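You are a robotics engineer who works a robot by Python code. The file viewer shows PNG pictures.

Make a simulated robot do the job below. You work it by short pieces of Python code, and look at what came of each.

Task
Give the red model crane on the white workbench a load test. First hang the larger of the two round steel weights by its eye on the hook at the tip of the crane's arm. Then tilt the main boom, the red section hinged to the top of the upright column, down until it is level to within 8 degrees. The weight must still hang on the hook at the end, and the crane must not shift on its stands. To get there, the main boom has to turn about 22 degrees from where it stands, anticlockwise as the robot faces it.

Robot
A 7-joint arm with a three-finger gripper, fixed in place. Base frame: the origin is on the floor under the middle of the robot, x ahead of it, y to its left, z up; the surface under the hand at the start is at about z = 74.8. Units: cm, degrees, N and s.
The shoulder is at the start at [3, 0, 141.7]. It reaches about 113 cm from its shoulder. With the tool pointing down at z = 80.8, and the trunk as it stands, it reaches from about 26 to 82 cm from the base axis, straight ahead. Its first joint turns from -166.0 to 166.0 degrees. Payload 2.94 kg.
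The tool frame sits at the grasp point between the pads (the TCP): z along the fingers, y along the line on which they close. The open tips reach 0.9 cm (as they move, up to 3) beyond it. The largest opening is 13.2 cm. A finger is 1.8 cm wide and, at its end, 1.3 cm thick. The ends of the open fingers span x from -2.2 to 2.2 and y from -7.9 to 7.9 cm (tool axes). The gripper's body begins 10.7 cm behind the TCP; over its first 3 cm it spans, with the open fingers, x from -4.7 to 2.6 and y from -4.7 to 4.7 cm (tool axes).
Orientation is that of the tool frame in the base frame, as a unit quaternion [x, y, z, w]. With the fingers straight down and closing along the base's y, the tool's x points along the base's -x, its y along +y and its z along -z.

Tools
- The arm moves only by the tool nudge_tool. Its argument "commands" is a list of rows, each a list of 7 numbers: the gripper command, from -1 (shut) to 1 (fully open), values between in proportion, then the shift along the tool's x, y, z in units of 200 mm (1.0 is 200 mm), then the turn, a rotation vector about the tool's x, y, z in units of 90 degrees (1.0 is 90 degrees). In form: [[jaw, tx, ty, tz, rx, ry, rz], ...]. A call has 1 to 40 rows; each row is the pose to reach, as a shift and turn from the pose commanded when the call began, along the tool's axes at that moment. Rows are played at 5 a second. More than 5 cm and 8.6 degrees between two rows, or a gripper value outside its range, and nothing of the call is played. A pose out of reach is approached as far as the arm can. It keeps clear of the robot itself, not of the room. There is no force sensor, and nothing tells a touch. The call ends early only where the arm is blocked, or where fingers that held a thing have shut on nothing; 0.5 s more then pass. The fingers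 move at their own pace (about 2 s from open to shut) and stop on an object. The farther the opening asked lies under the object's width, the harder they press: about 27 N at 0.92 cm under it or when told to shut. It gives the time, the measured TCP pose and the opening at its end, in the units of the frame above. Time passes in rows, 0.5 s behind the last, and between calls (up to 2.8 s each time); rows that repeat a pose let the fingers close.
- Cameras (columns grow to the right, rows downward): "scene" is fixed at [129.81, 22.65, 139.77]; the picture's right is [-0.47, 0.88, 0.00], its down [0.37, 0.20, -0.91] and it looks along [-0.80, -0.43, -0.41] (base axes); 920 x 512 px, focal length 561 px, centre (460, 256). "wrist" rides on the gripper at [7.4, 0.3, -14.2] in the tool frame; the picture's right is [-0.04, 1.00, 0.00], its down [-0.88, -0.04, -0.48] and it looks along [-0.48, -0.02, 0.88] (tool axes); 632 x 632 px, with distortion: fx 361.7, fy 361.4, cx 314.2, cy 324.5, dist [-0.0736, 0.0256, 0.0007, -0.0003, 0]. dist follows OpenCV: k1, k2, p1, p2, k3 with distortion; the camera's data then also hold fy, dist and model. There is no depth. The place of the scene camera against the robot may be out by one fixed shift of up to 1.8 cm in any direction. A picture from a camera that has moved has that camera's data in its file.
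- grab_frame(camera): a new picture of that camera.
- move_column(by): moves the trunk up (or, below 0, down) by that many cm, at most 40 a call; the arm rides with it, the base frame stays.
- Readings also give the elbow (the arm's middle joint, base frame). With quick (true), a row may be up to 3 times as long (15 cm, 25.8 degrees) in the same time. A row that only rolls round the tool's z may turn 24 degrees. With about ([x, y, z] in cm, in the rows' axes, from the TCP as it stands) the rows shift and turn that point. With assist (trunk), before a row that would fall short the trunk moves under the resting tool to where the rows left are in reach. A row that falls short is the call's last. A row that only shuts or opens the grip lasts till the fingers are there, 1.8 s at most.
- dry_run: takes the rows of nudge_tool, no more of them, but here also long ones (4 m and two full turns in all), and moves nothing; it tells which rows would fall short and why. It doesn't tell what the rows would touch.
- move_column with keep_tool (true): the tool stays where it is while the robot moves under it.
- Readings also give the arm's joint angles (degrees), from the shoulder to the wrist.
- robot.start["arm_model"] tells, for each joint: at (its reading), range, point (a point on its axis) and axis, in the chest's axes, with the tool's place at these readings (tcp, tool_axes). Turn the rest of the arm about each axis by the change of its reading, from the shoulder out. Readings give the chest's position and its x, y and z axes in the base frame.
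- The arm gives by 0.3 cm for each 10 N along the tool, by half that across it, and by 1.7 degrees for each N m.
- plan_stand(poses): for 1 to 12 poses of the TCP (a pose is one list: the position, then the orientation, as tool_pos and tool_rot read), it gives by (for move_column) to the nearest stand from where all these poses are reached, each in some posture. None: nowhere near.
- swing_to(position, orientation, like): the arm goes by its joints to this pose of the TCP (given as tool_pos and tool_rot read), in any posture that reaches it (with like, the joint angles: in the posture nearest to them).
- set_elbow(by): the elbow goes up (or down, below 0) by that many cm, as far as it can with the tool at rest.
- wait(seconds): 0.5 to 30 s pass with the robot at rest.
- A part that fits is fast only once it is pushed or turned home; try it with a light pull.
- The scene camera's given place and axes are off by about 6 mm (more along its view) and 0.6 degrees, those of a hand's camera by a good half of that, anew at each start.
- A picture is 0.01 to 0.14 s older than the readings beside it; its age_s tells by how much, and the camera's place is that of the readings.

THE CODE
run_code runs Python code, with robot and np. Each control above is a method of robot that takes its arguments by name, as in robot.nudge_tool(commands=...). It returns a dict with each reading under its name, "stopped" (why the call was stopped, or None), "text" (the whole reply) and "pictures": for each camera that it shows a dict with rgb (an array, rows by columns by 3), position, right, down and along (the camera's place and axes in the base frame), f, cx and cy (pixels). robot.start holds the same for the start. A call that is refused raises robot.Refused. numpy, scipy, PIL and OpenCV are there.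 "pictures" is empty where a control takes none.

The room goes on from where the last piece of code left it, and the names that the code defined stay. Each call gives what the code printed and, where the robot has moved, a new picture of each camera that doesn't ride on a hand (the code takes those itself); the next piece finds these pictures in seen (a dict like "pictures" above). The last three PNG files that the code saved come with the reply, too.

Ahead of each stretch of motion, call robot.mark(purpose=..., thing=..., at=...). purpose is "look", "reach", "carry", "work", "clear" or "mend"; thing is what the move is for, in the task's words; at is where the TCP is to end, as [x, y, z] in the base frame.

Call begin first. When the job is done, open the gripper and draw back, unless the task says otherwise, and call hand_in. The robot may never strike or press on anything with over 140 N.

Request:
begin()

```text
The code runs in /workdir/runs/start0.
clock: 0.0
tool_pos: [51.79, -28.01, 131.2]
tool_rot: [0.0, 1.0, 0.001, -0.001]
grip_width: 13.19
joint angles: [30.1, 5.4, 34.0, 85.6, 0.1, 54.9, -30.2]
elbow: [20.0, -9.68, 178.59]
trunk travel left (down, up): [-48.1, 5.9]
chest position: [0.56, -0.06, 141.72]
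chest axes: [[1.0, 0.0002, -0.0039], [-0.0002, 1.0, 0.001], [0.0039, -0.001, 1.0]]
at 0 s; pictures: scene
```

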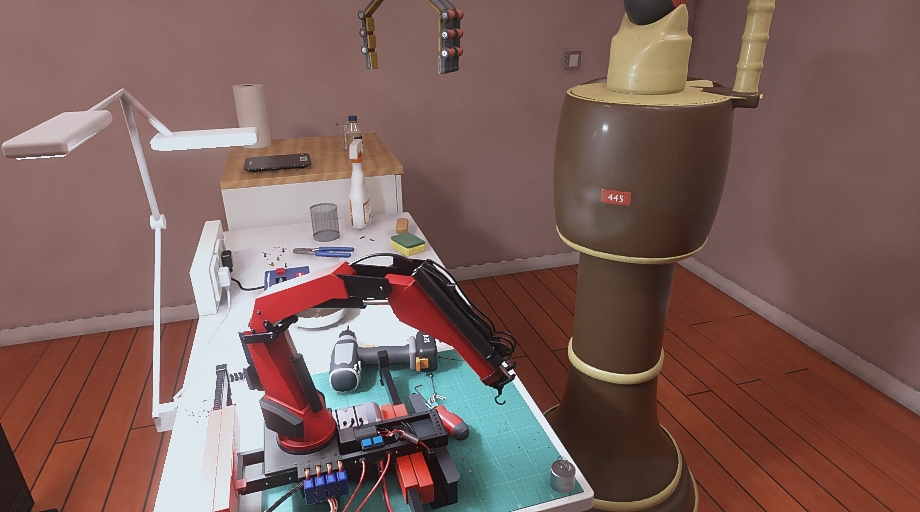

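```python
import numpy as np, cv2
from PIL import Image
print(robot.start.keys())
print(robot.start['arm_model'])
s=robot.grab_frame(camera='scene'); w=robot.grab_frame(camera='wrist')
print(s['text']); print(w['text'])
S0=s['pictures']['scene']; W0=w['pictures']['wrist']
print({k:v for k,v in S0.items() if k!='rgb'});print({k:v for k,v in W0.items() if k!='rgb'})
Image.fromarray(W0['rgb']).resize((1264,1264),Image.LANCZOS).save('w0.png')
Image.fromarray(S0['rgb']).crop((180,220,640,512)).resize((1610,1022),Image.LANCZOS).save('s0.png')
```

```text
dict_keys(['stopped', 'text', 'clock', 'tool_pos', 'tool_rot', 'grip_width', 'joint angles', 'elbow', 'trunk travel left (down, up)', 'chest position', 'chest axes', 'pictures', 'arm_model'])
{'at': [30.1, 5.4, 33.99, 85.57, 0.09, 54.9, -30.17], 'range': [[-164.0, 164.0], [-84.0, 118.0], [-26.0, 95.0], [2.0, 147.0], [-164.0, 164.0], [-115.0, 115.0], [-172.0, 172.0]], 'point': [[2.51, 0.12, -17.68], [2.44, 0.14, 0.12], [4.18, -0.89, 22.39], [19.17, -9.61, 37.09], [30.62, -16.23, 32.98], [50.58, -27.79, 16.99], [50.63, -27.79, 9.99]], 'axis': [[0.0039, -0.001, -1.0], [0.5015, 0.8651, 0.0011], [0.5015, 0.8651, 0.0011], [0.5015, 0.8651, 0.0011], [0.7113, -0.4116, -0.5698], [0.5024, 0.8647, 0.0025], [0.0067, -0.0011, -1.0]], 'slides': [False, False, False, False, False, False, False], 'tcp': [50.76, -27.82, -9.81], 'tool_axes': [[-1.0, -0.0002, -0.0067], [-0.0002, 1.0, -0.0011], [0.0067, -0.0011, -1.0]]}
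taken
taken
{'position': array([129.81,  22.65, 139.77]), 'right': array([-0.4739,  0.8806,  0.    ]), 'down': array([ 0.3651,  0.1965, -0.91  ]), 'along': array([-0.8013, -0.4312, -0.4147]), 'f': 561.2, 'cx': 460.0, 'cy': 256.0, 'age_s': 0.099}
{'position': array([ 44.44, -27.63, 145.49]), 'right': array([ 4.350e-02,  9.991e-01, -2.000e-04]), 'down': array([ 0.8792, -0.0382,  0.4749]), 'along': array([ 0.4745, -0.0209, -0.8801]), 'f': 361.7, 'cx': 314.2, 'cy': 324.5, 'fy': 361.4, 'dist': array([-0.0736,  0.0256,  0.0007, -0.0003,  0.    ]), 'model': 'radial', 'age_s': 0.027}
at 0 s; pictures: w0.png, s0.png
```

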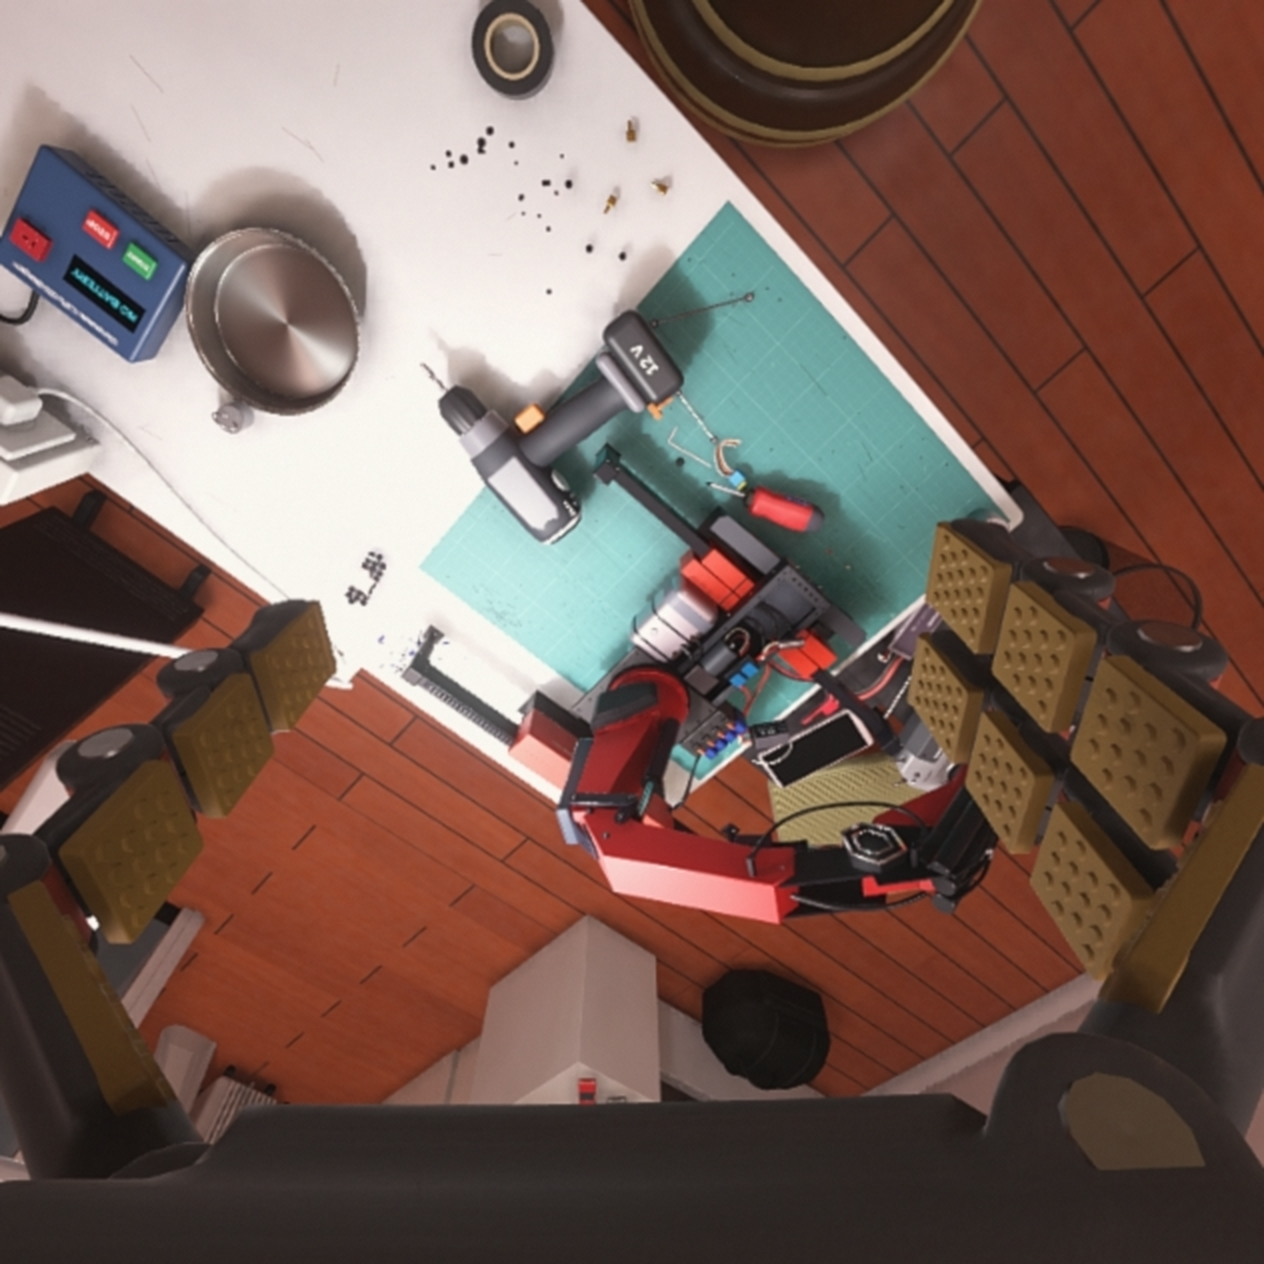

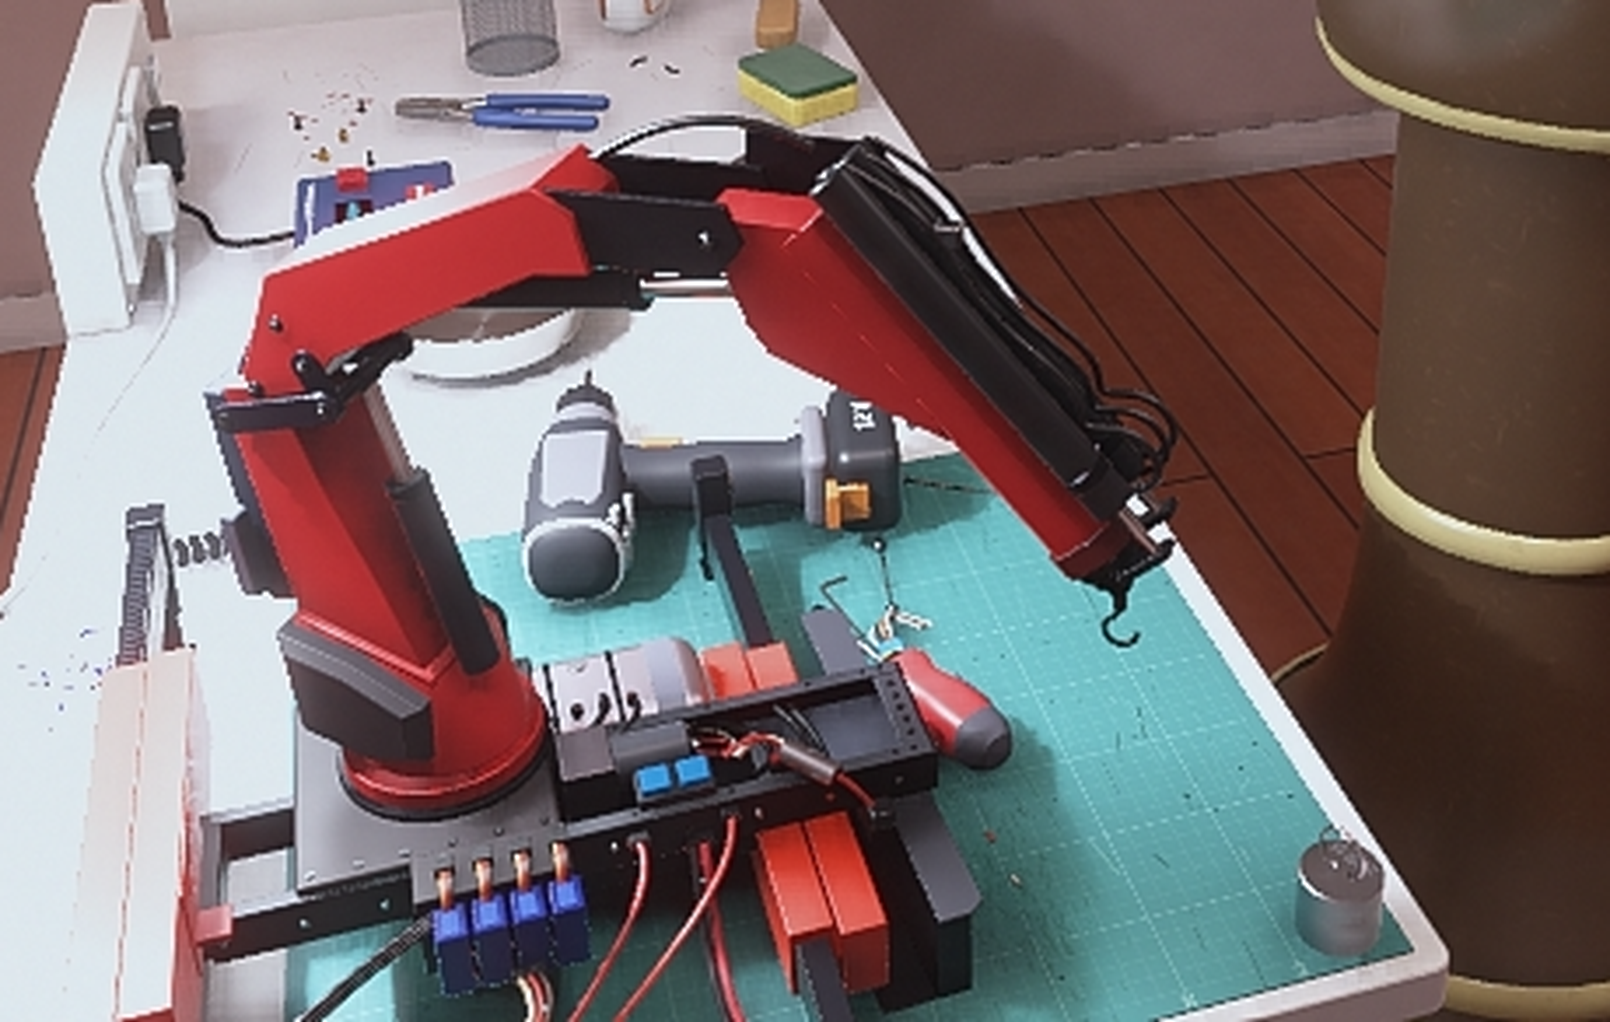

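```python
from scipy.spatial.transform import Rotation as Rot
def ray(P,u,v):
    if 'dist' in P:
        K=np.array([[P['f'],0,P['cx']],[0,P['fy'],P['cy']],[0,0,1]])
        x,y=cv2.undistortPoints(np.array([[[u,v]]],float),K,np.array(P['dist']))[0,0]
    else: x,y=(u-P['cx'])/P['f'],(v-P['cy'])/P['f']
    d=x*np.array(P['right'])+y*np.array(P['down'])+np.array(P['along'])
    return np.array(P['position']),d/np.linalg.norm(d)
def atz(P,u,v,z):
    o,d=ray(P,u,v); return o+d*(z-o[2])/d[2]
def proj(P,X):
    X=np.atleast_2d(X)-np.array(P['position'])
    c=np.stack([X@P['right'],X@P['down'],X@P['along']],1)
    if 'dist' in P:
        K=np.array([[P['f'],0,P['cx']],[0,P['fy'],P['cy']],[0,0,1]])
        return cv2.projectPoints(c,np.zeros(3),np.zeros(3),K,np.array(P['dist']))[0][:,0]
    return np.stack([P['cx']+P['f']*c[:,0]/c[:,2],P['cy']+P['f']*c[:,1]/c[:,2]],1)
def tri(*obs):
    A=np.zeros((3,3));b=np.zeros(3);R=[]
    for P,u,v in obs:
        o,d=ray(P,u,v);M=np.eye(3)-np.outer(d,d);A+=M;b+=M@o;R.append((o,M))
    X=np.linalg.solve(A,b)
    return X.round(2),[round(float(np.linalg.norm(M@(X-o))),2) for o,M in R]
def crop(P,box,name,k=None,gamma=1.0,grid=None):
    from PIL import ImageDraw
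    a=P['rgb'] if isinstance(P,dict) else P
    a=(255*(a/255.)**gamma).astype(np.uint8)
    x0,y0,x1,y1=box
    k=k or max(1,int(1200/max(x1-x0,y1-y0)))
    im=Image.fromarray(a).crop(box).resize(((x1-x0)*k,(y1-y0)*k),Image.BICUBIC)
    g=grid or (10 if x1-x0<=160 else 20 if x1-x0<=320 else 50)
    d=ImageDraw.Draw(im)
    for x in range(-(-x0//g)*g,x1,g):
        X=(x-x0+.5)*k; d.line([(X,0),(X,10)],fill=(255,255,0)); d.text((X+2,10),str(x),fill=(255,255,0))
    for y in range(-(-y0//g)*g,y1,g):
        Y=(y-y0+.5)*k; d.line([(0,Y),(10,Y)],fill=(255,255,0)); d.text((12,Y-4),str(y),fill=(255,255,0))
    im.save(name); print(name,box,'k',k); return im
crop(S0,(470,350,600,505),'a.png',k=8)
crop(W0,(260,220,540,480),'b.png',k=5,gamma=.7)
crop(W0,(85,175,150,240),'c.png',k=14)
print(atz(S0,562,485,74.8),atz(W0,116,208,76))
```

```text
a.png (470, 350, 600, 505) k 8
b.png (260, 220, 540, 480) k 5
c.png (85, 175, 150, 240) k 14
[68.77251748  6.86557923 74.8       ] [ 55.05627752 -65.85636839  76.        ]
at 0 s; pictures: a.png, b.png, c.png
```

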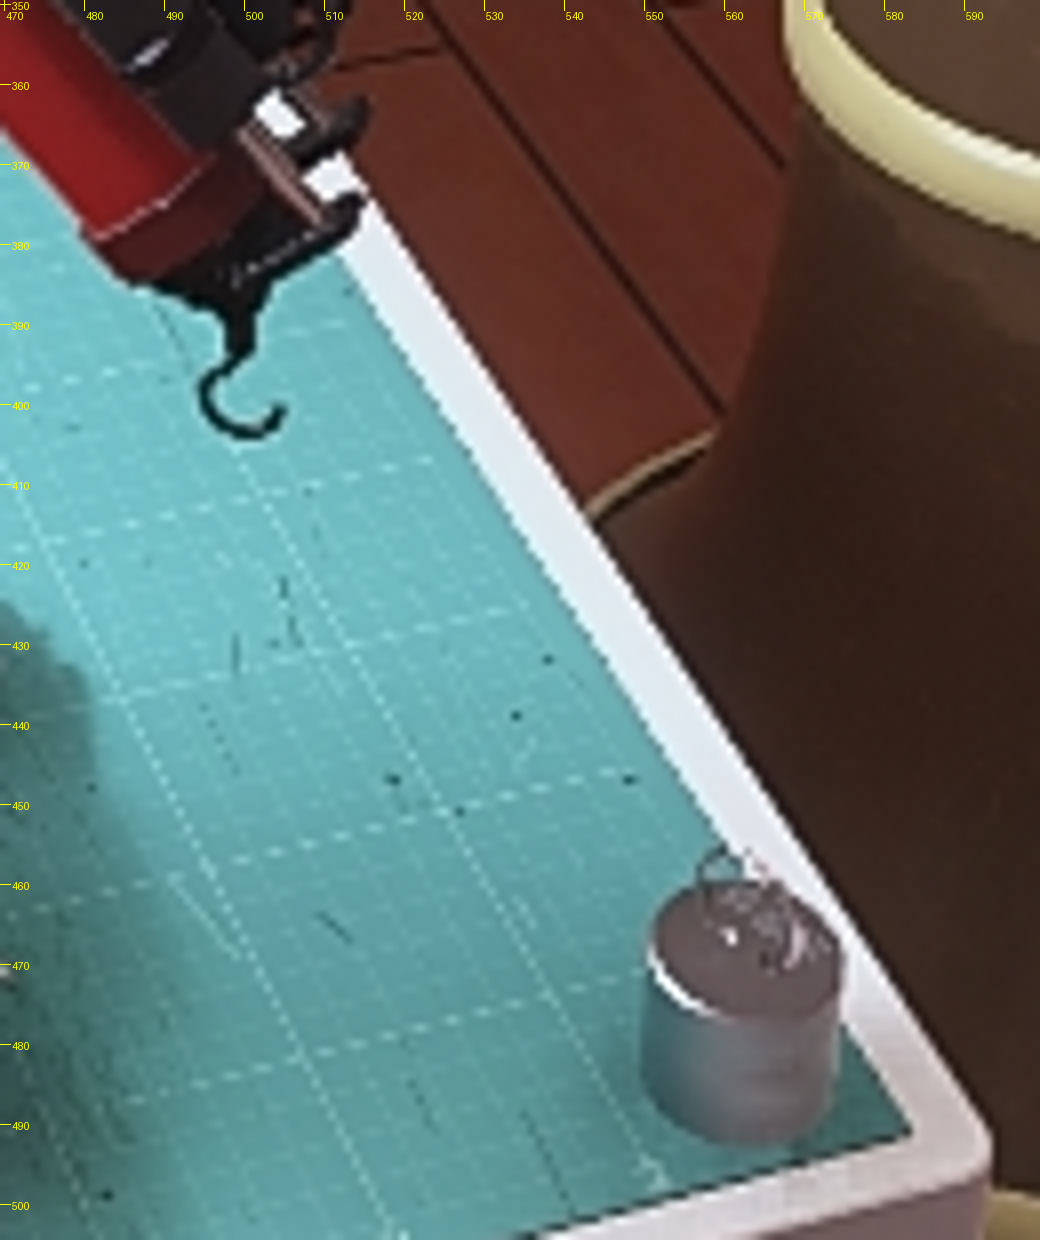

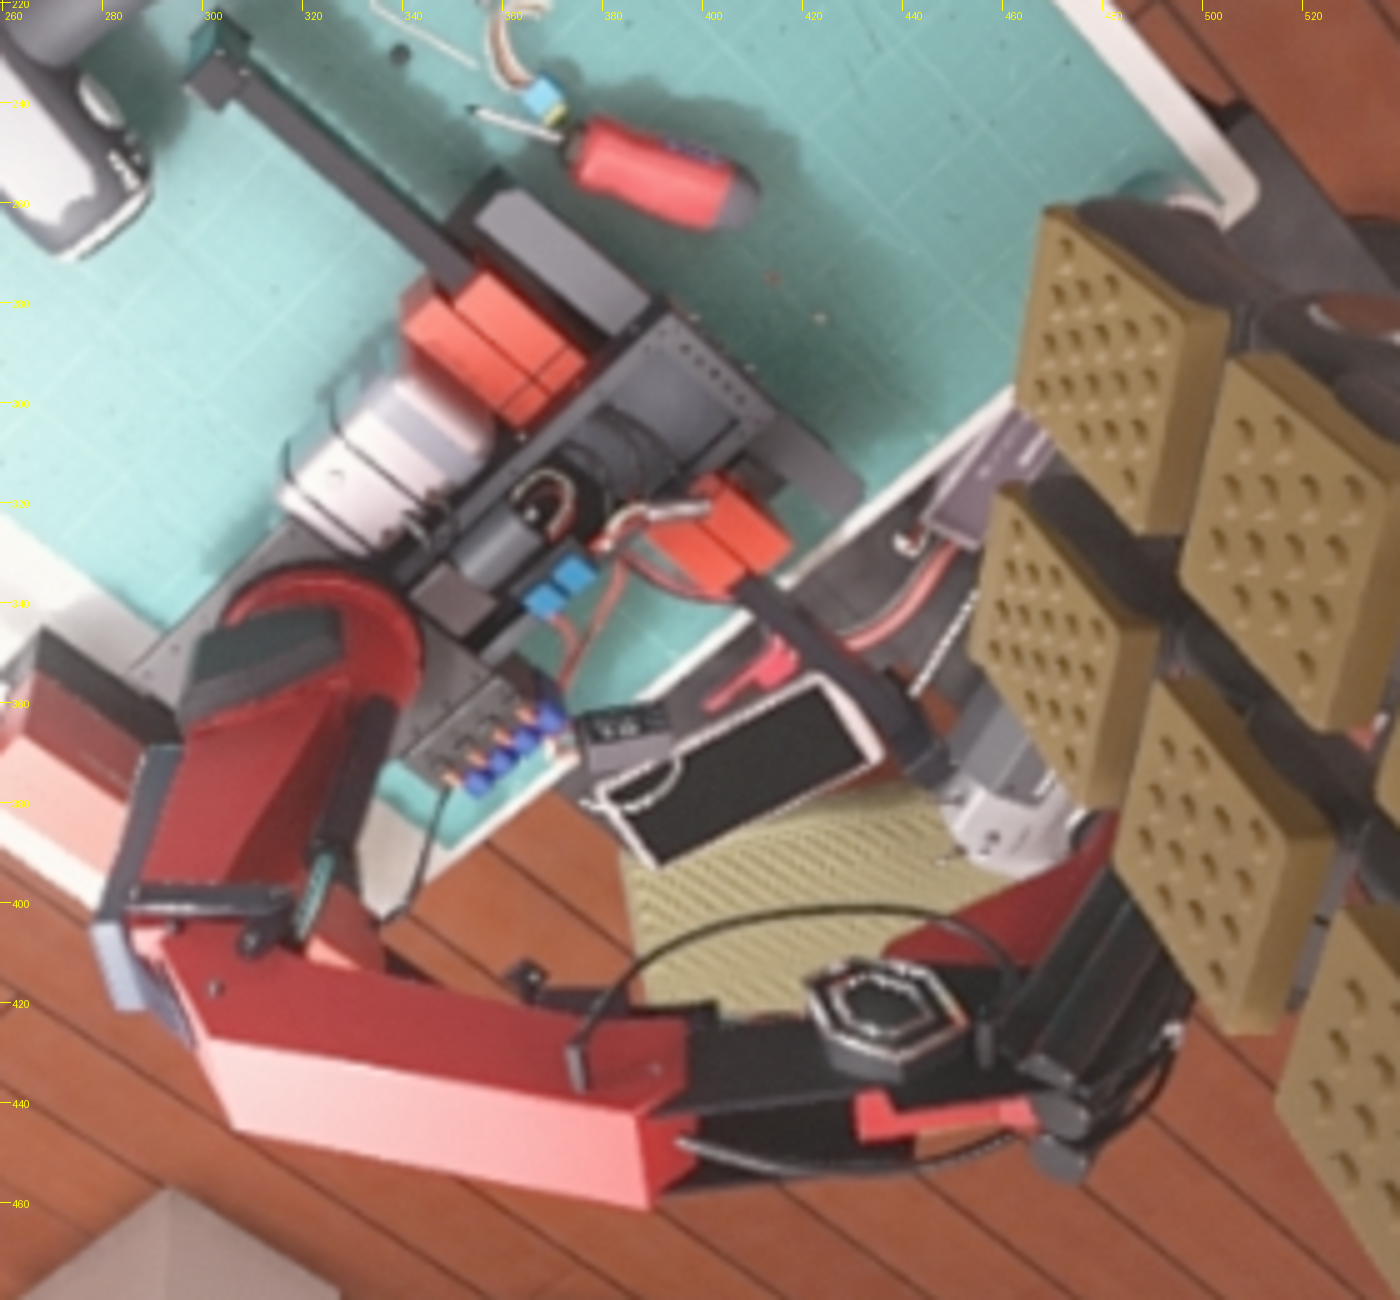

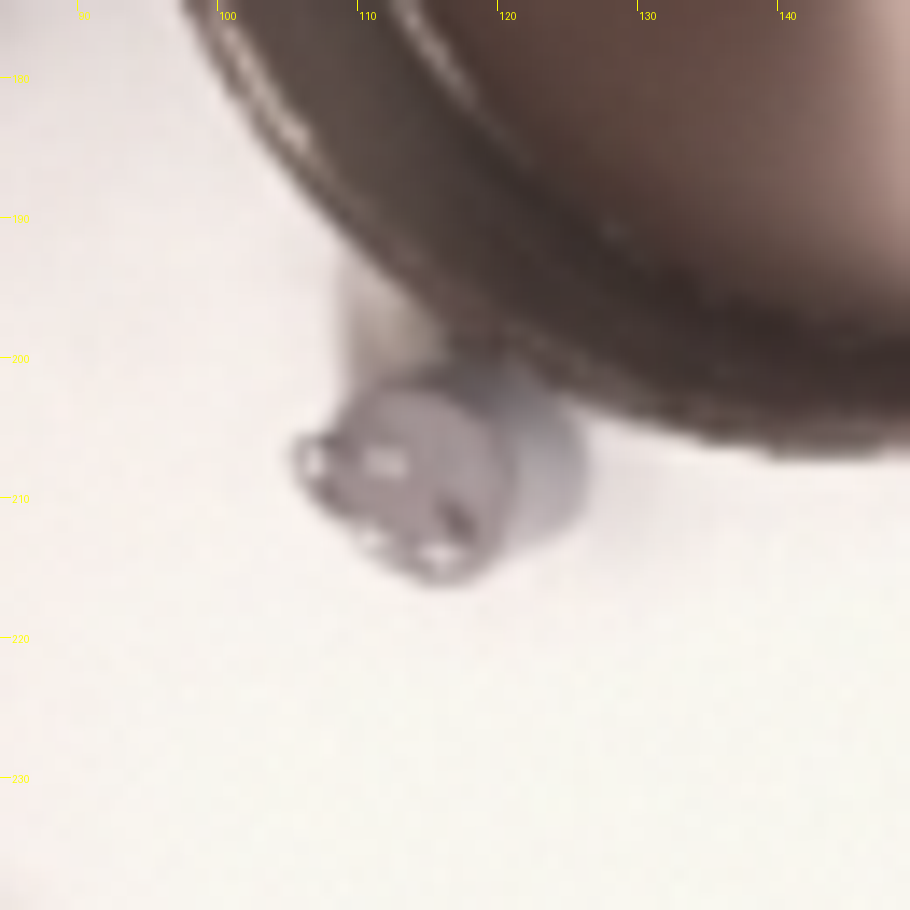

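```python
def avg(cam,n=6):
    Ps=[robot.grab_frame(camera=cam)['pictures'][cam] for _ in range(n)]
    P=dict(Ps[-1]); st=np.stack([p['rgb'].astype(float) for p in Ps]); print('sd',st.std(0).mean())
    P['rgb']=st.mean(0).round().astype(np.uint8); return P
S0=avg('scene'); W0=avg('wrist')
crop(S0,(225,240,445,400),'a.png',k=7,gamma=.65,grid=10)
crop(S0,(540,445,590,500),'b.png',k=22,gamma=1,grid=5)
crop(W0,(270,380,510,480),'c.png',k=7,gamma=.65,grid=10)
```

```text
sd 0.6633274753353107
sd 2.7294615351042752
a.png (225, 240, 445, 400) k 7
b.png (540, 445, 590, 500) k 22
c.png (270, 380, 510, 480) k 7
at 0 s; pictures: a.png, b.png, c.png
```

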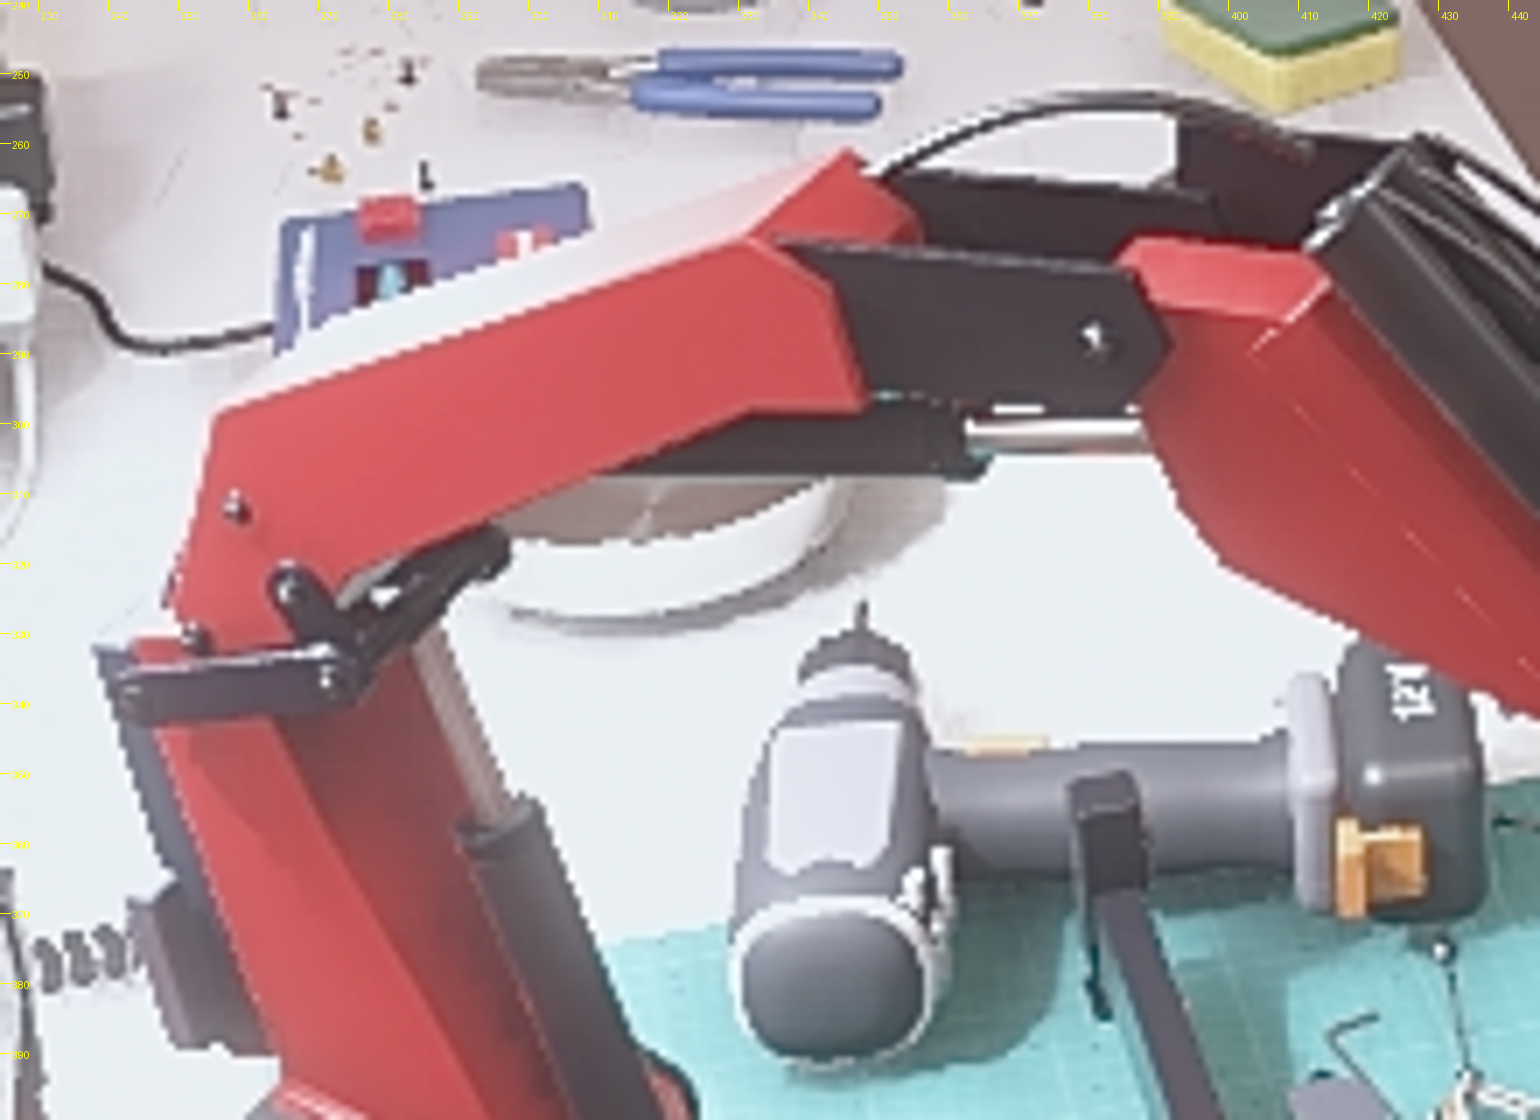

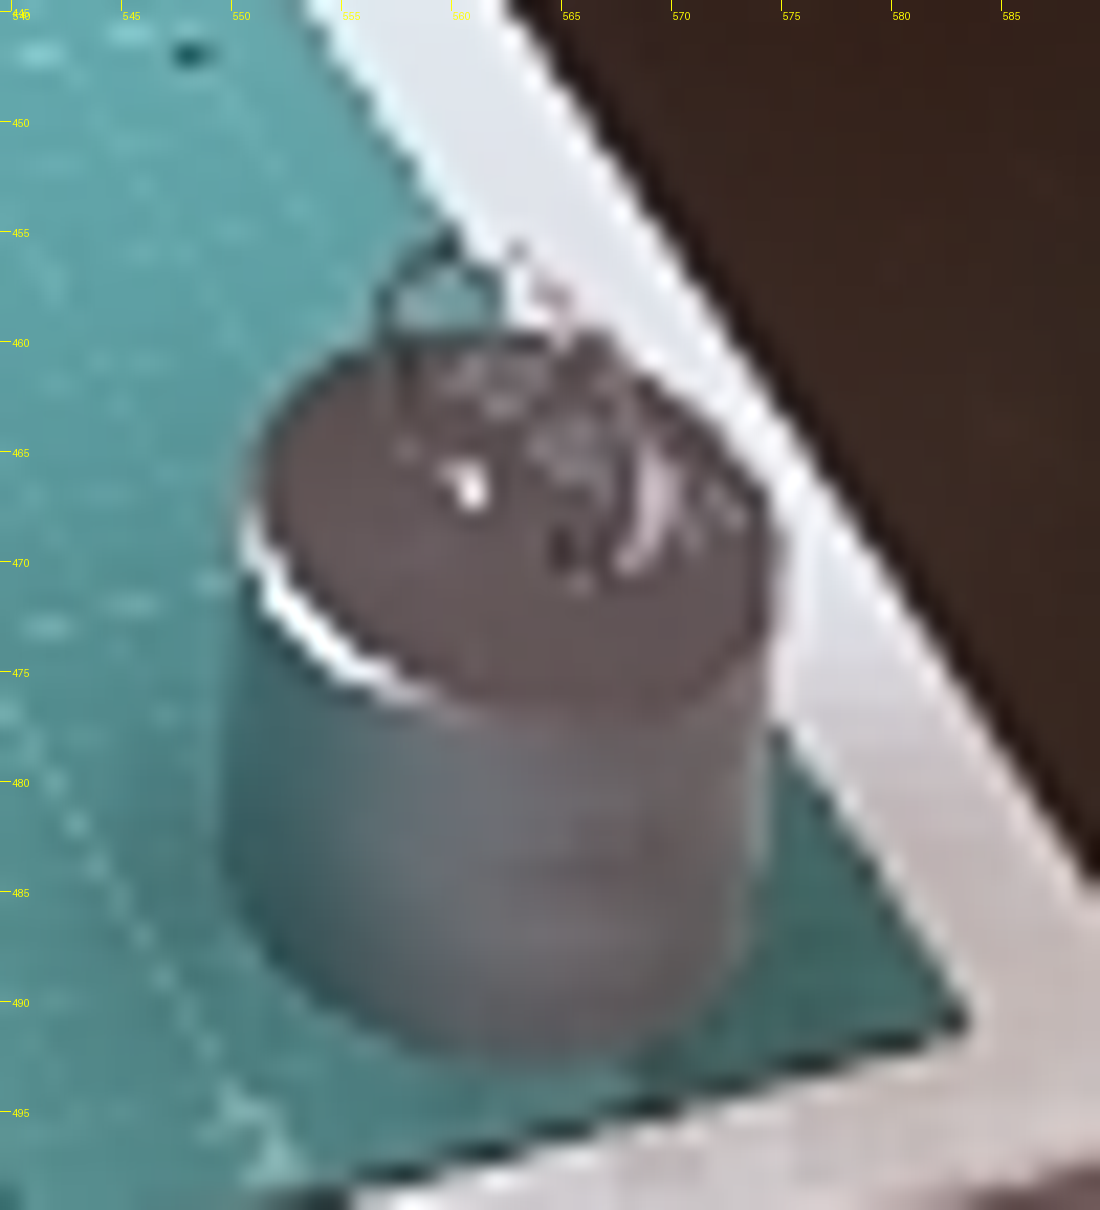

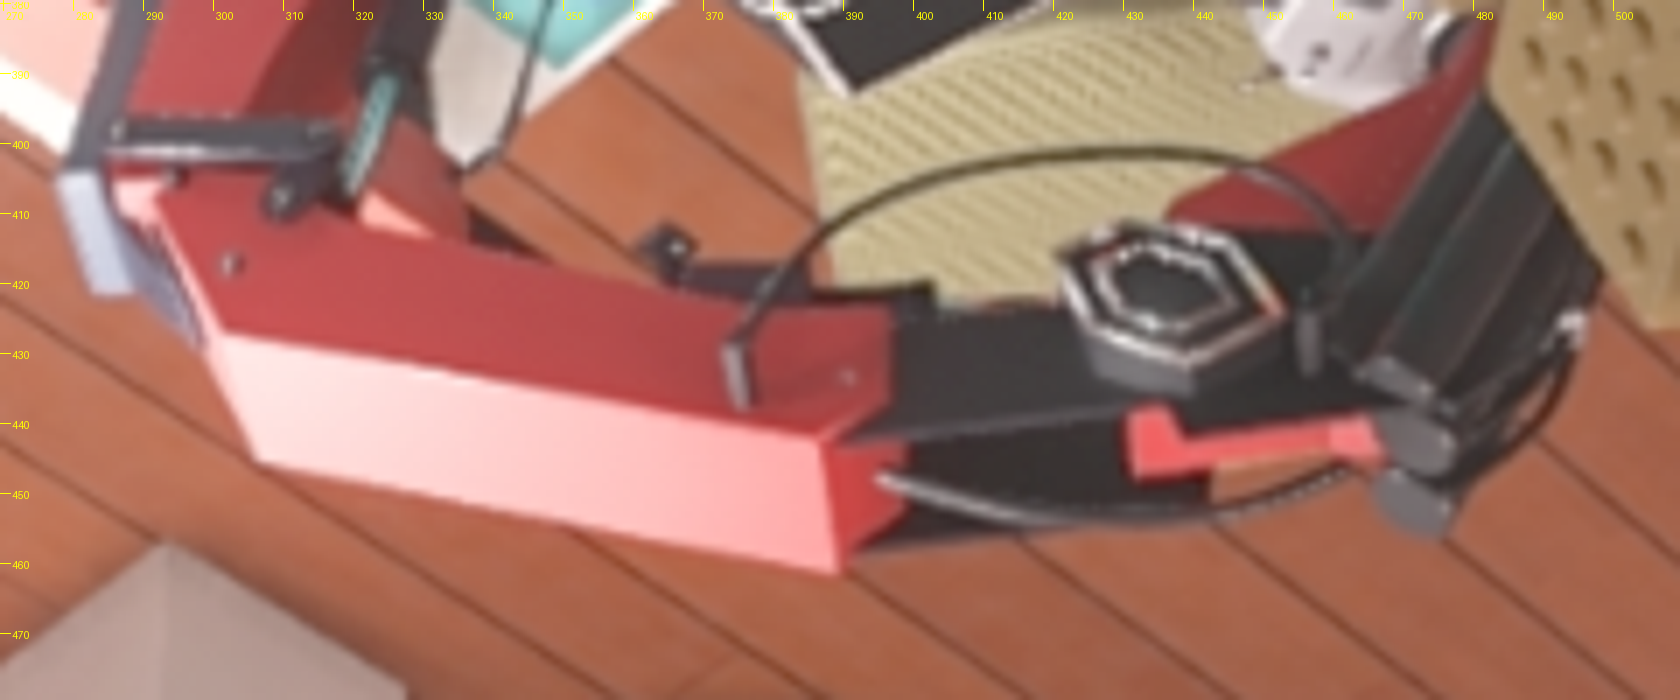

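```python
pairs={'boom root +x':((255.5,298.3),(306.5,445)),'boom end +x':((331.5,273.5),(389.5,461.5)),'boom end -x':((345.7,260.5),(386.5,442.5)),
'mat corner':((583.5,491),(504.5,264)),'drill tip':((348,325),(211,182)),'blue1':((366.5,442),(368.5,339.5)),'blue2':((378,439.5),(374,334)),
'speck1':((463,459),(414,275)),'speck2':((470,471.5),(423.5,283)),'ball':((430.5,375),(327,161.5))}
for k,(a,b) in pairs.items(): print(k,tri((S0,*a),(W0,*b)), atz(S0,*a,75).round(1),atz(W0,*b,75).round(1))
o,d=ray(S0,500,403)
for z in (85,88,90,92,94,96,98): print(z,atz(S0,500,403,z).round(1), proj(W0,atz(S0,500,403,z)).round())
crop(S0,(480,372,520,412),'a.png',k=28,gamma=.7,grid=5)
crop(S0,(340,0,480,90),'b.png',k=9,gamma=.7,grid=10)
print(proj(S0,[[51.79,-28.01,131.2],[51.79,-28.01-6.6,130.3],[51.79,-28.01+6.6,130.3]]))
```

```text
boom root +x (array([ 86.91, -30.43, 105.34]), [0.36, 0.36]) [ 49.3 -76.2  75. ] [119.7 -33.   75. ]
boom end +x (array([ 85.13, -18.74, 110.73]), [0.24, 0.24]) [ 30.2 -69.   75. ] [127.4  -9.9  75. ]
boom end -x (array([ 81.48, -19.45, 110.72]), [0.13, 0.13]) [ 22.1 -70.8  75. ] [119.8 -11.2  75. ]
mat corner (array([69.52, 10.19, 76.01]), [0.04, 0.04]) [68.5 10.  75. ] [69.9 10.7 75. ]
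drill tip (array([ 51.38, -46.42,  77.37]), [0.01, 0.01]) [ 48.4 -49.   75. ] [ 51.6 -47.1  75. ]
blue1 (array([ 82.06, -18.23,  82.84]), [0.12, 0.12]) [ 75.4 -23.7  75. ] [ 86.8 -17.2  75. ]
blue2 (array([ 80.84, -17.14,  82.79]), [0.14, 0.14]) [ 74.1 -22.4  75. ] [ 85.5 -16.   75. ]
speck1 (array([71.56, -8.17, 75.27]), [0.0, 0.0]) [71.3 -8.3 75. ] [71.7 -8.1 75. ]
speck2 (array([73.38, -6.03, 75.35]), [0.01, 0.01]) [73.1 -6.2 75. ] [73.5 -5.9 75. ]
ball (array([ 49.89, -26.15,  70.68]), [0.87, 0.87]) [ 55.3 -23.8  75. ] [ 49.1 -25.5  75. ]
85 [67.8 -3.9 85. ] [[452. 274.]]
88 [71.2 -2.5 88. ] [[464. 298.]]
90 [73.5 -1.5 90. ] [[472. 314.]]
92 [75.7 -0.5 92. ] [[479. 331.]]
94 [78.   0.4 94. ] [[487. 348.]]
96 [80.3  1.4 96. ] [[495. 365.]]
98 [82.5  2.4 98. ] [[503. 383.]]
a.png (480, 372, 520, 412) k 28
b.png (340, 0, 480, 90) k 9
[[411.24692607  60.40669028]
 [377.17962496  64.37274218]
 [448.00955645  68.64374809]]
at 0 s; pictures: a.png, b.png
```

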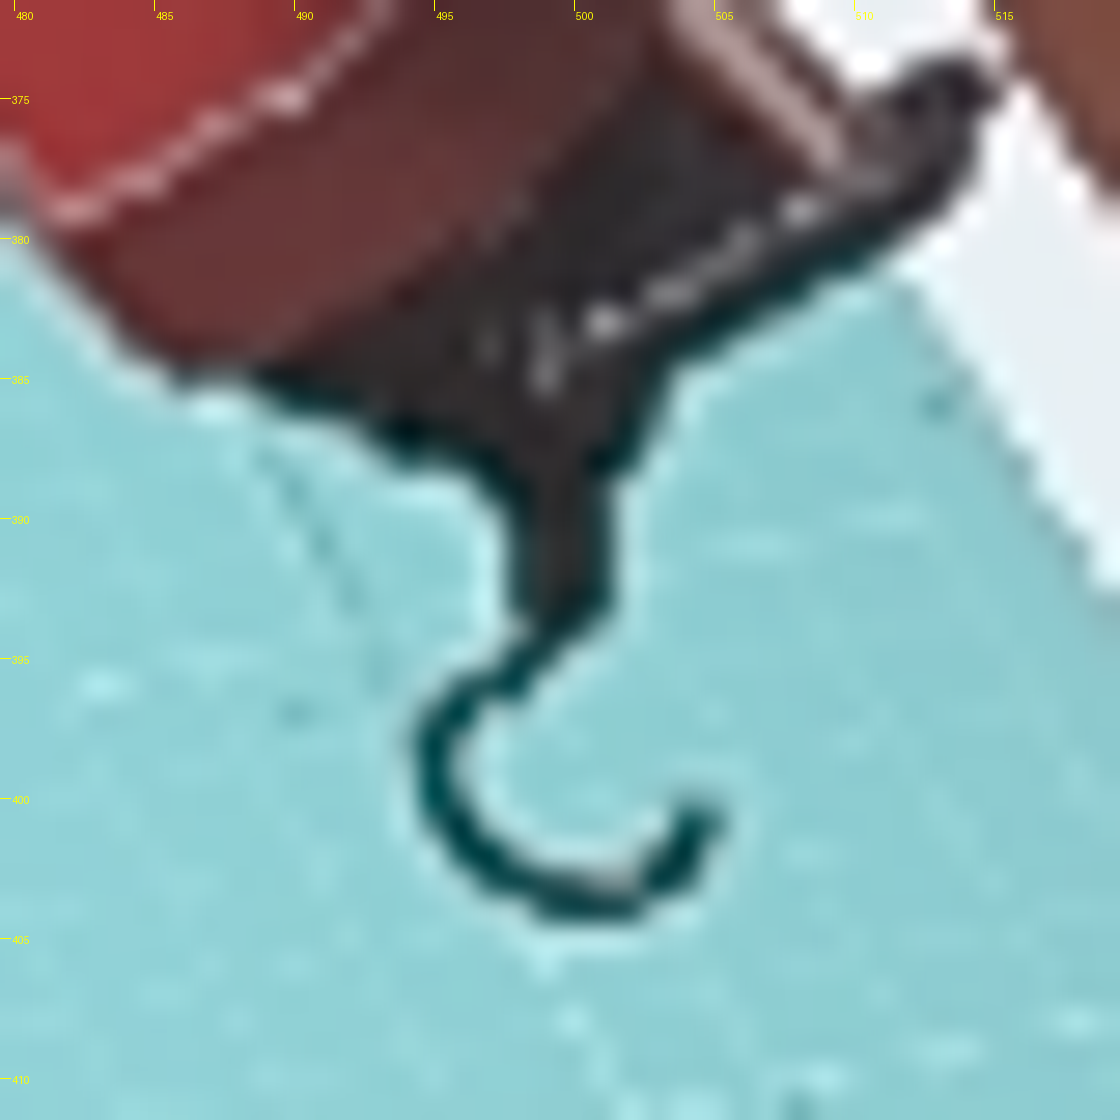

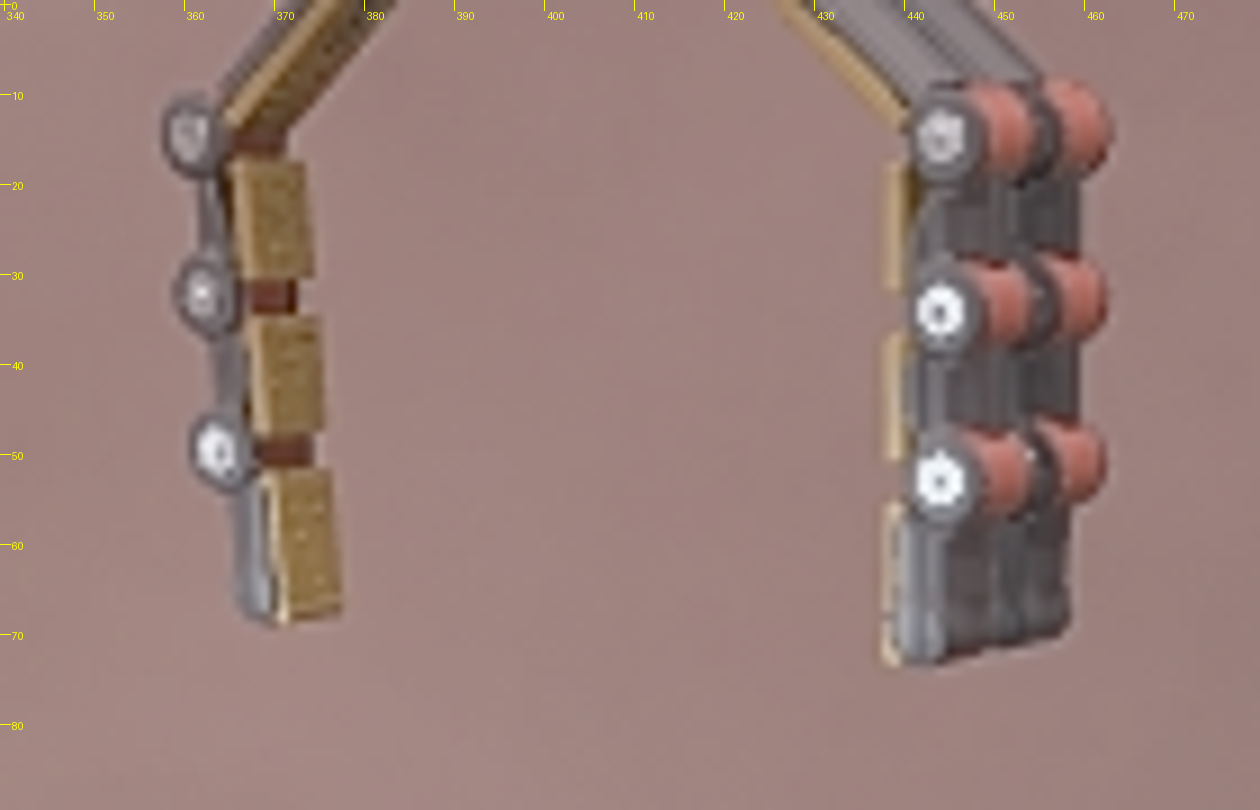

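```python
print(atz(S0,562.7,468.3,78.3),atz(S0,561.5,484,75))
for a,b in [((557.7,464.8),(567.8,470.3)),((557.7,464.8),(565.3,470)),((560.8,466.5),(565,469.5))]:
    A=atz(S0,*a,78.3);B=atz(S0,*b,78.3);print(B-A,np.degrees(np.arctan2(*(B-A)[1::-1])))
from scipy.spatial.transform import Slerp
def Rhp(h,p,roll=0):
    h,p=np.radians([h,p]); z=np.array([np.cos(h)*np.cos(p),np.sin(h)*np.cos(p),-np.sin(p)]); y=np.array([-np.sin(h),np.cos(h),0]); x=np.cross(y,z)
    return Rot.from_matrix(np.stack([x,y,z],1))*Rot.from_euler('z',roll,degrees=True)
cmd={'p':np.array(robot.start['tool_pos'],float),'R':Rot.from_quat(robot.start['tool_rot']),'j':1.0}
def jaw(w): return float(np.clip(w/13.2*2-1,-1,1))
def torows(poses):
    Ri=cmd['R'].inv()
    return [[float(j)]+list(map(float,Ri.apply(np.array(p)-cmd['p'])/20))+list(map(float,(Ri*R).as_rotvec(degrees=True)/90)) for p,R,j in poses]
def path(wps,v=3.0,w=5.5,nmin=2):
    # smooth path through waypoints (p,R,jaw), eased at both ends
    from scipy.interpolate import PchipInterpolator
    P=np.array([cmd['p']]+[np.array(x[0],float) for x in wps]); Rs=Rot.concatenate([cmd['R']]+[x[1] for x in wps]); J=[cmd['j']]+[x[2] for x in wps]
    d=[max(np.linalg.norm(P[i+1]-P[i])/v,np.degrees((Rs[i].inv()*Rs[i+1]).magnitude())/w,1e-3) for i in range(len(wps))]
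    s=np.r_[0,np.cumsum(d)]; n=max(nmin,int(np.ceil(s[-1])))
    t=np.arange(1,n+1)/n; e=0.3*t+0.7*(3*t**2-2*t**3); ss=np.clip(e*s[-1],0,s[-1])
    f=PchipInterpolator(s,P); rv=PchipInterpolator(s,(cmd['R'].inv()*Rs).as_rotvec())
    return [(f(x),cmd['R']*Rot.from_rotvec(rv(x)),np.interp(x,s,J)) for x in ss]
def play(poses,**kw):
    global last
    r=robot.nudge_tool(commands=torows(poses),**kw); last=r
    print(r['text'])
    if r['stopped']: print('STOPPED',r['stopped'])
    cmd.update(p=np.array(poses[-1][0],float),R=poses[-1][1],j=poses[-1][2])
    print('err',(np.array(r['tool_pos'])-cmd['p']).round(2),(Rot.from_quat(r['tool_rot'])*cmd['R'].inv()).as_rotvec(degrees=True).round(2))
    return r
def pl(p,R): return list(map(float,p))+list(map(float,R.as_quat()))
Rg=Rhp(-17,35); Rh=Rhp(-81,35)
pg=np.array([68.8,6.9,77.7])-2*Rg.apply([0,0,1]); ph=np.array([80,1.3,94])-2*Rh.apply([0,0,1])
print(robot.plan_stand(poses=[pl(pg,Rg),pl(ph,Rh),pl([82,-19,113],Rhp(-20,60)),pl([82,-18,107],Rhp(-20,60))])['text'])
seq=[([60,7,95],Rhp(-17,50),0.2),(pg-5*Rg.apply([0,0,1]),Rg,0.1),(pg,Rg,0),(pg+[0,2,8],Rg,0),(ph+[0,5,0],Rh,0),(ph,Rh,0)]
print(robot.dry_run(commands=torows(seq))['text'])
```

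```text
[69.07233015  6.79841376 78.3       ] [68.81576848  6.78794483 75.        ]
[0.31491681 1.62899686 0.        ] 79.05858028344649
[0.43075374 1.2943127  0.        ] 71.5922997128776
[ 2.60733946e-01  7.20884285e-01 -1.42108547e-14] 70.1156384628133
by: -20.0
every row is in reach
at 0 s; pictures: scene
```

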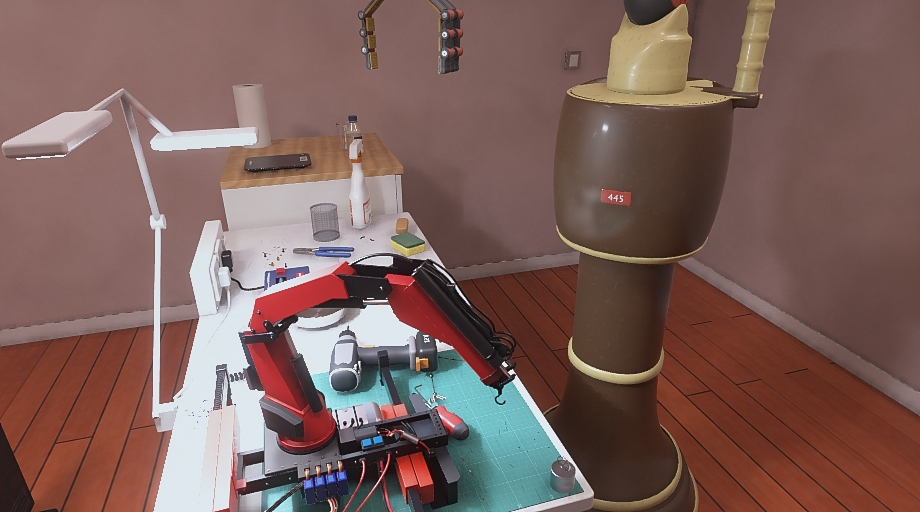

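```python
from scipy.optimize import least_squares
AM=robot.start['arm_model']; C0=np.array(robot.start['chest position']); CA=np.array(robot.start['chest axes'])
def fk(q,dz=0):
    R=Rot.identity(); t=np.zeros(3); pts=[]
    for i in range(7):
        p=np.array(AM['point'][i]); a=np.array(AM['axis'][i]); pts.append(R.apply(p)+t)
        Ri=Rot.from_rotvec(a/np.linalg.norm(a)*np.radians(q[i]-AM['at'][i])); ti=p-Ri.apply(p)
        t=R.apply(ti)+t; R=R*Ri
    pts.append(R.apply(AM['tcp'])+t)
    pts=np.array(pts)@CA+C0+[0,0,dz]
    return pts,Rot.from_matrix(CA.T)*R*Rot.from_matrix(np.array(AM['tool_axes']).T)
lo,hi=np.array(AM['range']).T
def ik(p,R,q0,dz=0):
    def f(q):
        P,Q=fk(q,dz); return np.r_[P[-1]-p,(Q*R.inv()).as_rotvec()*30,(q-q0)*0.003]
    r=least_squares(f,np.clip(q0,lo+.1,hi-.1),bounds=(lo,hi)); return r.x,np.linalg.norm(r.fun[:6])
seq2=seq+[(ph+[-1,8,3],Rh,0),([72,0,118],Rhp(-45,45),0),([81,-20,114],Rhp(-10,45),0),([80.5,-18,108],Rhp(-10,45),0)]
for dz in (0,-10,-20):
    q=np.array(AM['at']); pp,RR=cmd['p'],cmd['R']; print(dz)
    for p,R,j in seq2:
        for t in np.linspace(0,1,7)[1:]:
            q,e=ik(pp+(np.array(p)-pp)*t,RR*Rot.from_rotvec((RR.inv()*R).as_rotvec()*t),q,dz)
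        pp,RR=np.array(p),R; print(np.round(p,1),q.round(),round(e,2),fk(q,dz)[0][5].round())
for p,R,j in seq2: print(np.round(p,1),robot.plan_stand(poses=[pl(p,R)])['text'])
```

```text
0
[60  7 95] [-16.  34.  55.  86.  37. -37.  -4.] 0.0 [ 44.  12. 116.]
[63.3  8.6 81.7] [-21.  62.  55.  63.  38. -55.  -0.] 0.0 [42. 15. 97.]
[67.2  7.4 78.8] [-18.  69.  51.  56.  36. -52.  -3.] 0.0 [46. 14. 94.]
[67.2  9.4 86.8] [-20.  56.  53.  66.  39. -51.  -4.] 0.0 [ 46.  16. 102.]
[79.7  7.9 95.1] [-22.  95.   5.  28. 125. -78. -52.] 0.0 [ 76.  30. 111.]
[79.7  2.9 95.1] [-18.  89.  10.  34. 123. -74. -50.] 0.0 [ 76.  25. 111.]
[78.7 10.9 98.1] [-24.  89.   7.  32. 126. -80. -51.] 0.0 [ 75.  33. 114.]
[ 72   0 118] [-13.  28.  30.  90.  96. -37. -48.] 0.0 [ 59.  13. 137.]
[ 81 -20 114] [ 16.  15.  82.  33.  41.   6. -45.] 0.0 [ 62. -17. 133.]
[ 80.5 -18.  108. ] [ 14.  20.  90.  23.  44.   4. -47.] 0.0 [ 62. -15. 127.]
-10
[60  7 95] [ -16.   -7.   95.   65. -110.   22.  139.] 0.01 [ 44.  12. 116.]
[63.3  8.6 81.7] [ -21.   29.   94.   42. -133.   44.  166.] 0.0 [42. 15. 97.]
[67.2  7.4 78.8] [ -18.   39.   89.   35. -135.   42.  165.] 0.0 [46. 14. 94.]
[67.2  9.4 86.8] [ -20.   24.   91.   45. -130.   40.  161.] 0.0 [ 46.  16. 102.]
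[79.7  7.9 95.1] [-22.  72.  30.  21. -54.  81. 124.] 0.0 [ 76.  30. 111.]
[79.7  2.9 95.1] [-18.  67.  35.  24. -56.  77. 125.] 0.0 [ 76.  25. 111.]
[78.7 10.9 98.1] [-24.  69.  31.  23. -53.  83. 125.] 0.0 [ 75.  33. 114.]
[ 72   0 118] [-13.   5.  56.  71. -65.  42. 107.] 0.0 [ 59.  13. 137.]
[ 81 -20 114] [ 16.  21.  42.  73. -89.  -4.  84.] 0.0 [ 62. -17. 133.]
[ 80.5 -18.  108. ] [ 14.  16.  64.  56. -84.  -3.  81.] 0.0 [ 62. -15. 127.]
-20
[60  7 95] [-16. -24.  95.  71. -82.  21. 108.] 0.01 [ 44.  12. 116.]
[63.3  8.6 81.7] [ -21.    9.   95.   56. -130.   41.  161.] 0.0 [42. 15. 97.]
[67.2  7.4 78.8] [ -18.   19.   92.   48. -132.   39.  161.] 0.0 [46. 14. 94.]
[67.2  9.4 86.8] [ -20.    7.   89.   59. -125.   37.  154.] 0.0 [ 46.  16. 102.]
[79.7  7.9 95.1] [-22.  59.  34.  27. -54.  82. 122.] 0.0 [ 76.  30. 111.]
[79.7  2.9 95.1] [-18.  55.  38.  31. -56.  78. 122.] 0.0 [ 76.  25. 111.]
[78.7 10.9 98.1] [-24.  57.  33.  28. -53.  85. 122.] 0.0 [ 75.  33. 114.]
[ 72   0 118] [-13.   0.  50.  71. -56.  47.  95.] 0.0 [ 59.  13. 137.]
[ 81 -20 114] [  16.   35.   -5.  101. -131.   -5.  127.] 0.05 [ 62. -17. 133.]
[ 80.5 -18.  108. ] [  14.   20.   34.   80. -109.   -3.  106.] 0.0 [ 62. -15. 127.]
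[60  7 95] by: 0.0
[63.3  8.6 81.7] by: 0.0
[67.2  7.4 78.8] by: 0.0
[67.2  9.4 86.8] by: 0.0
[79.7  7.9 95.1] by: -30.0
[79.7  2.9 95.1] by: -30.0
[78.7 10.9 98.1] by: -20.0
[ 72   0 118] by: 0.0
[ 81 -20 114] by: 0.0
[ 80.5 -18.  108. ] by: 0.0
at 0 s; pictures: scene
```

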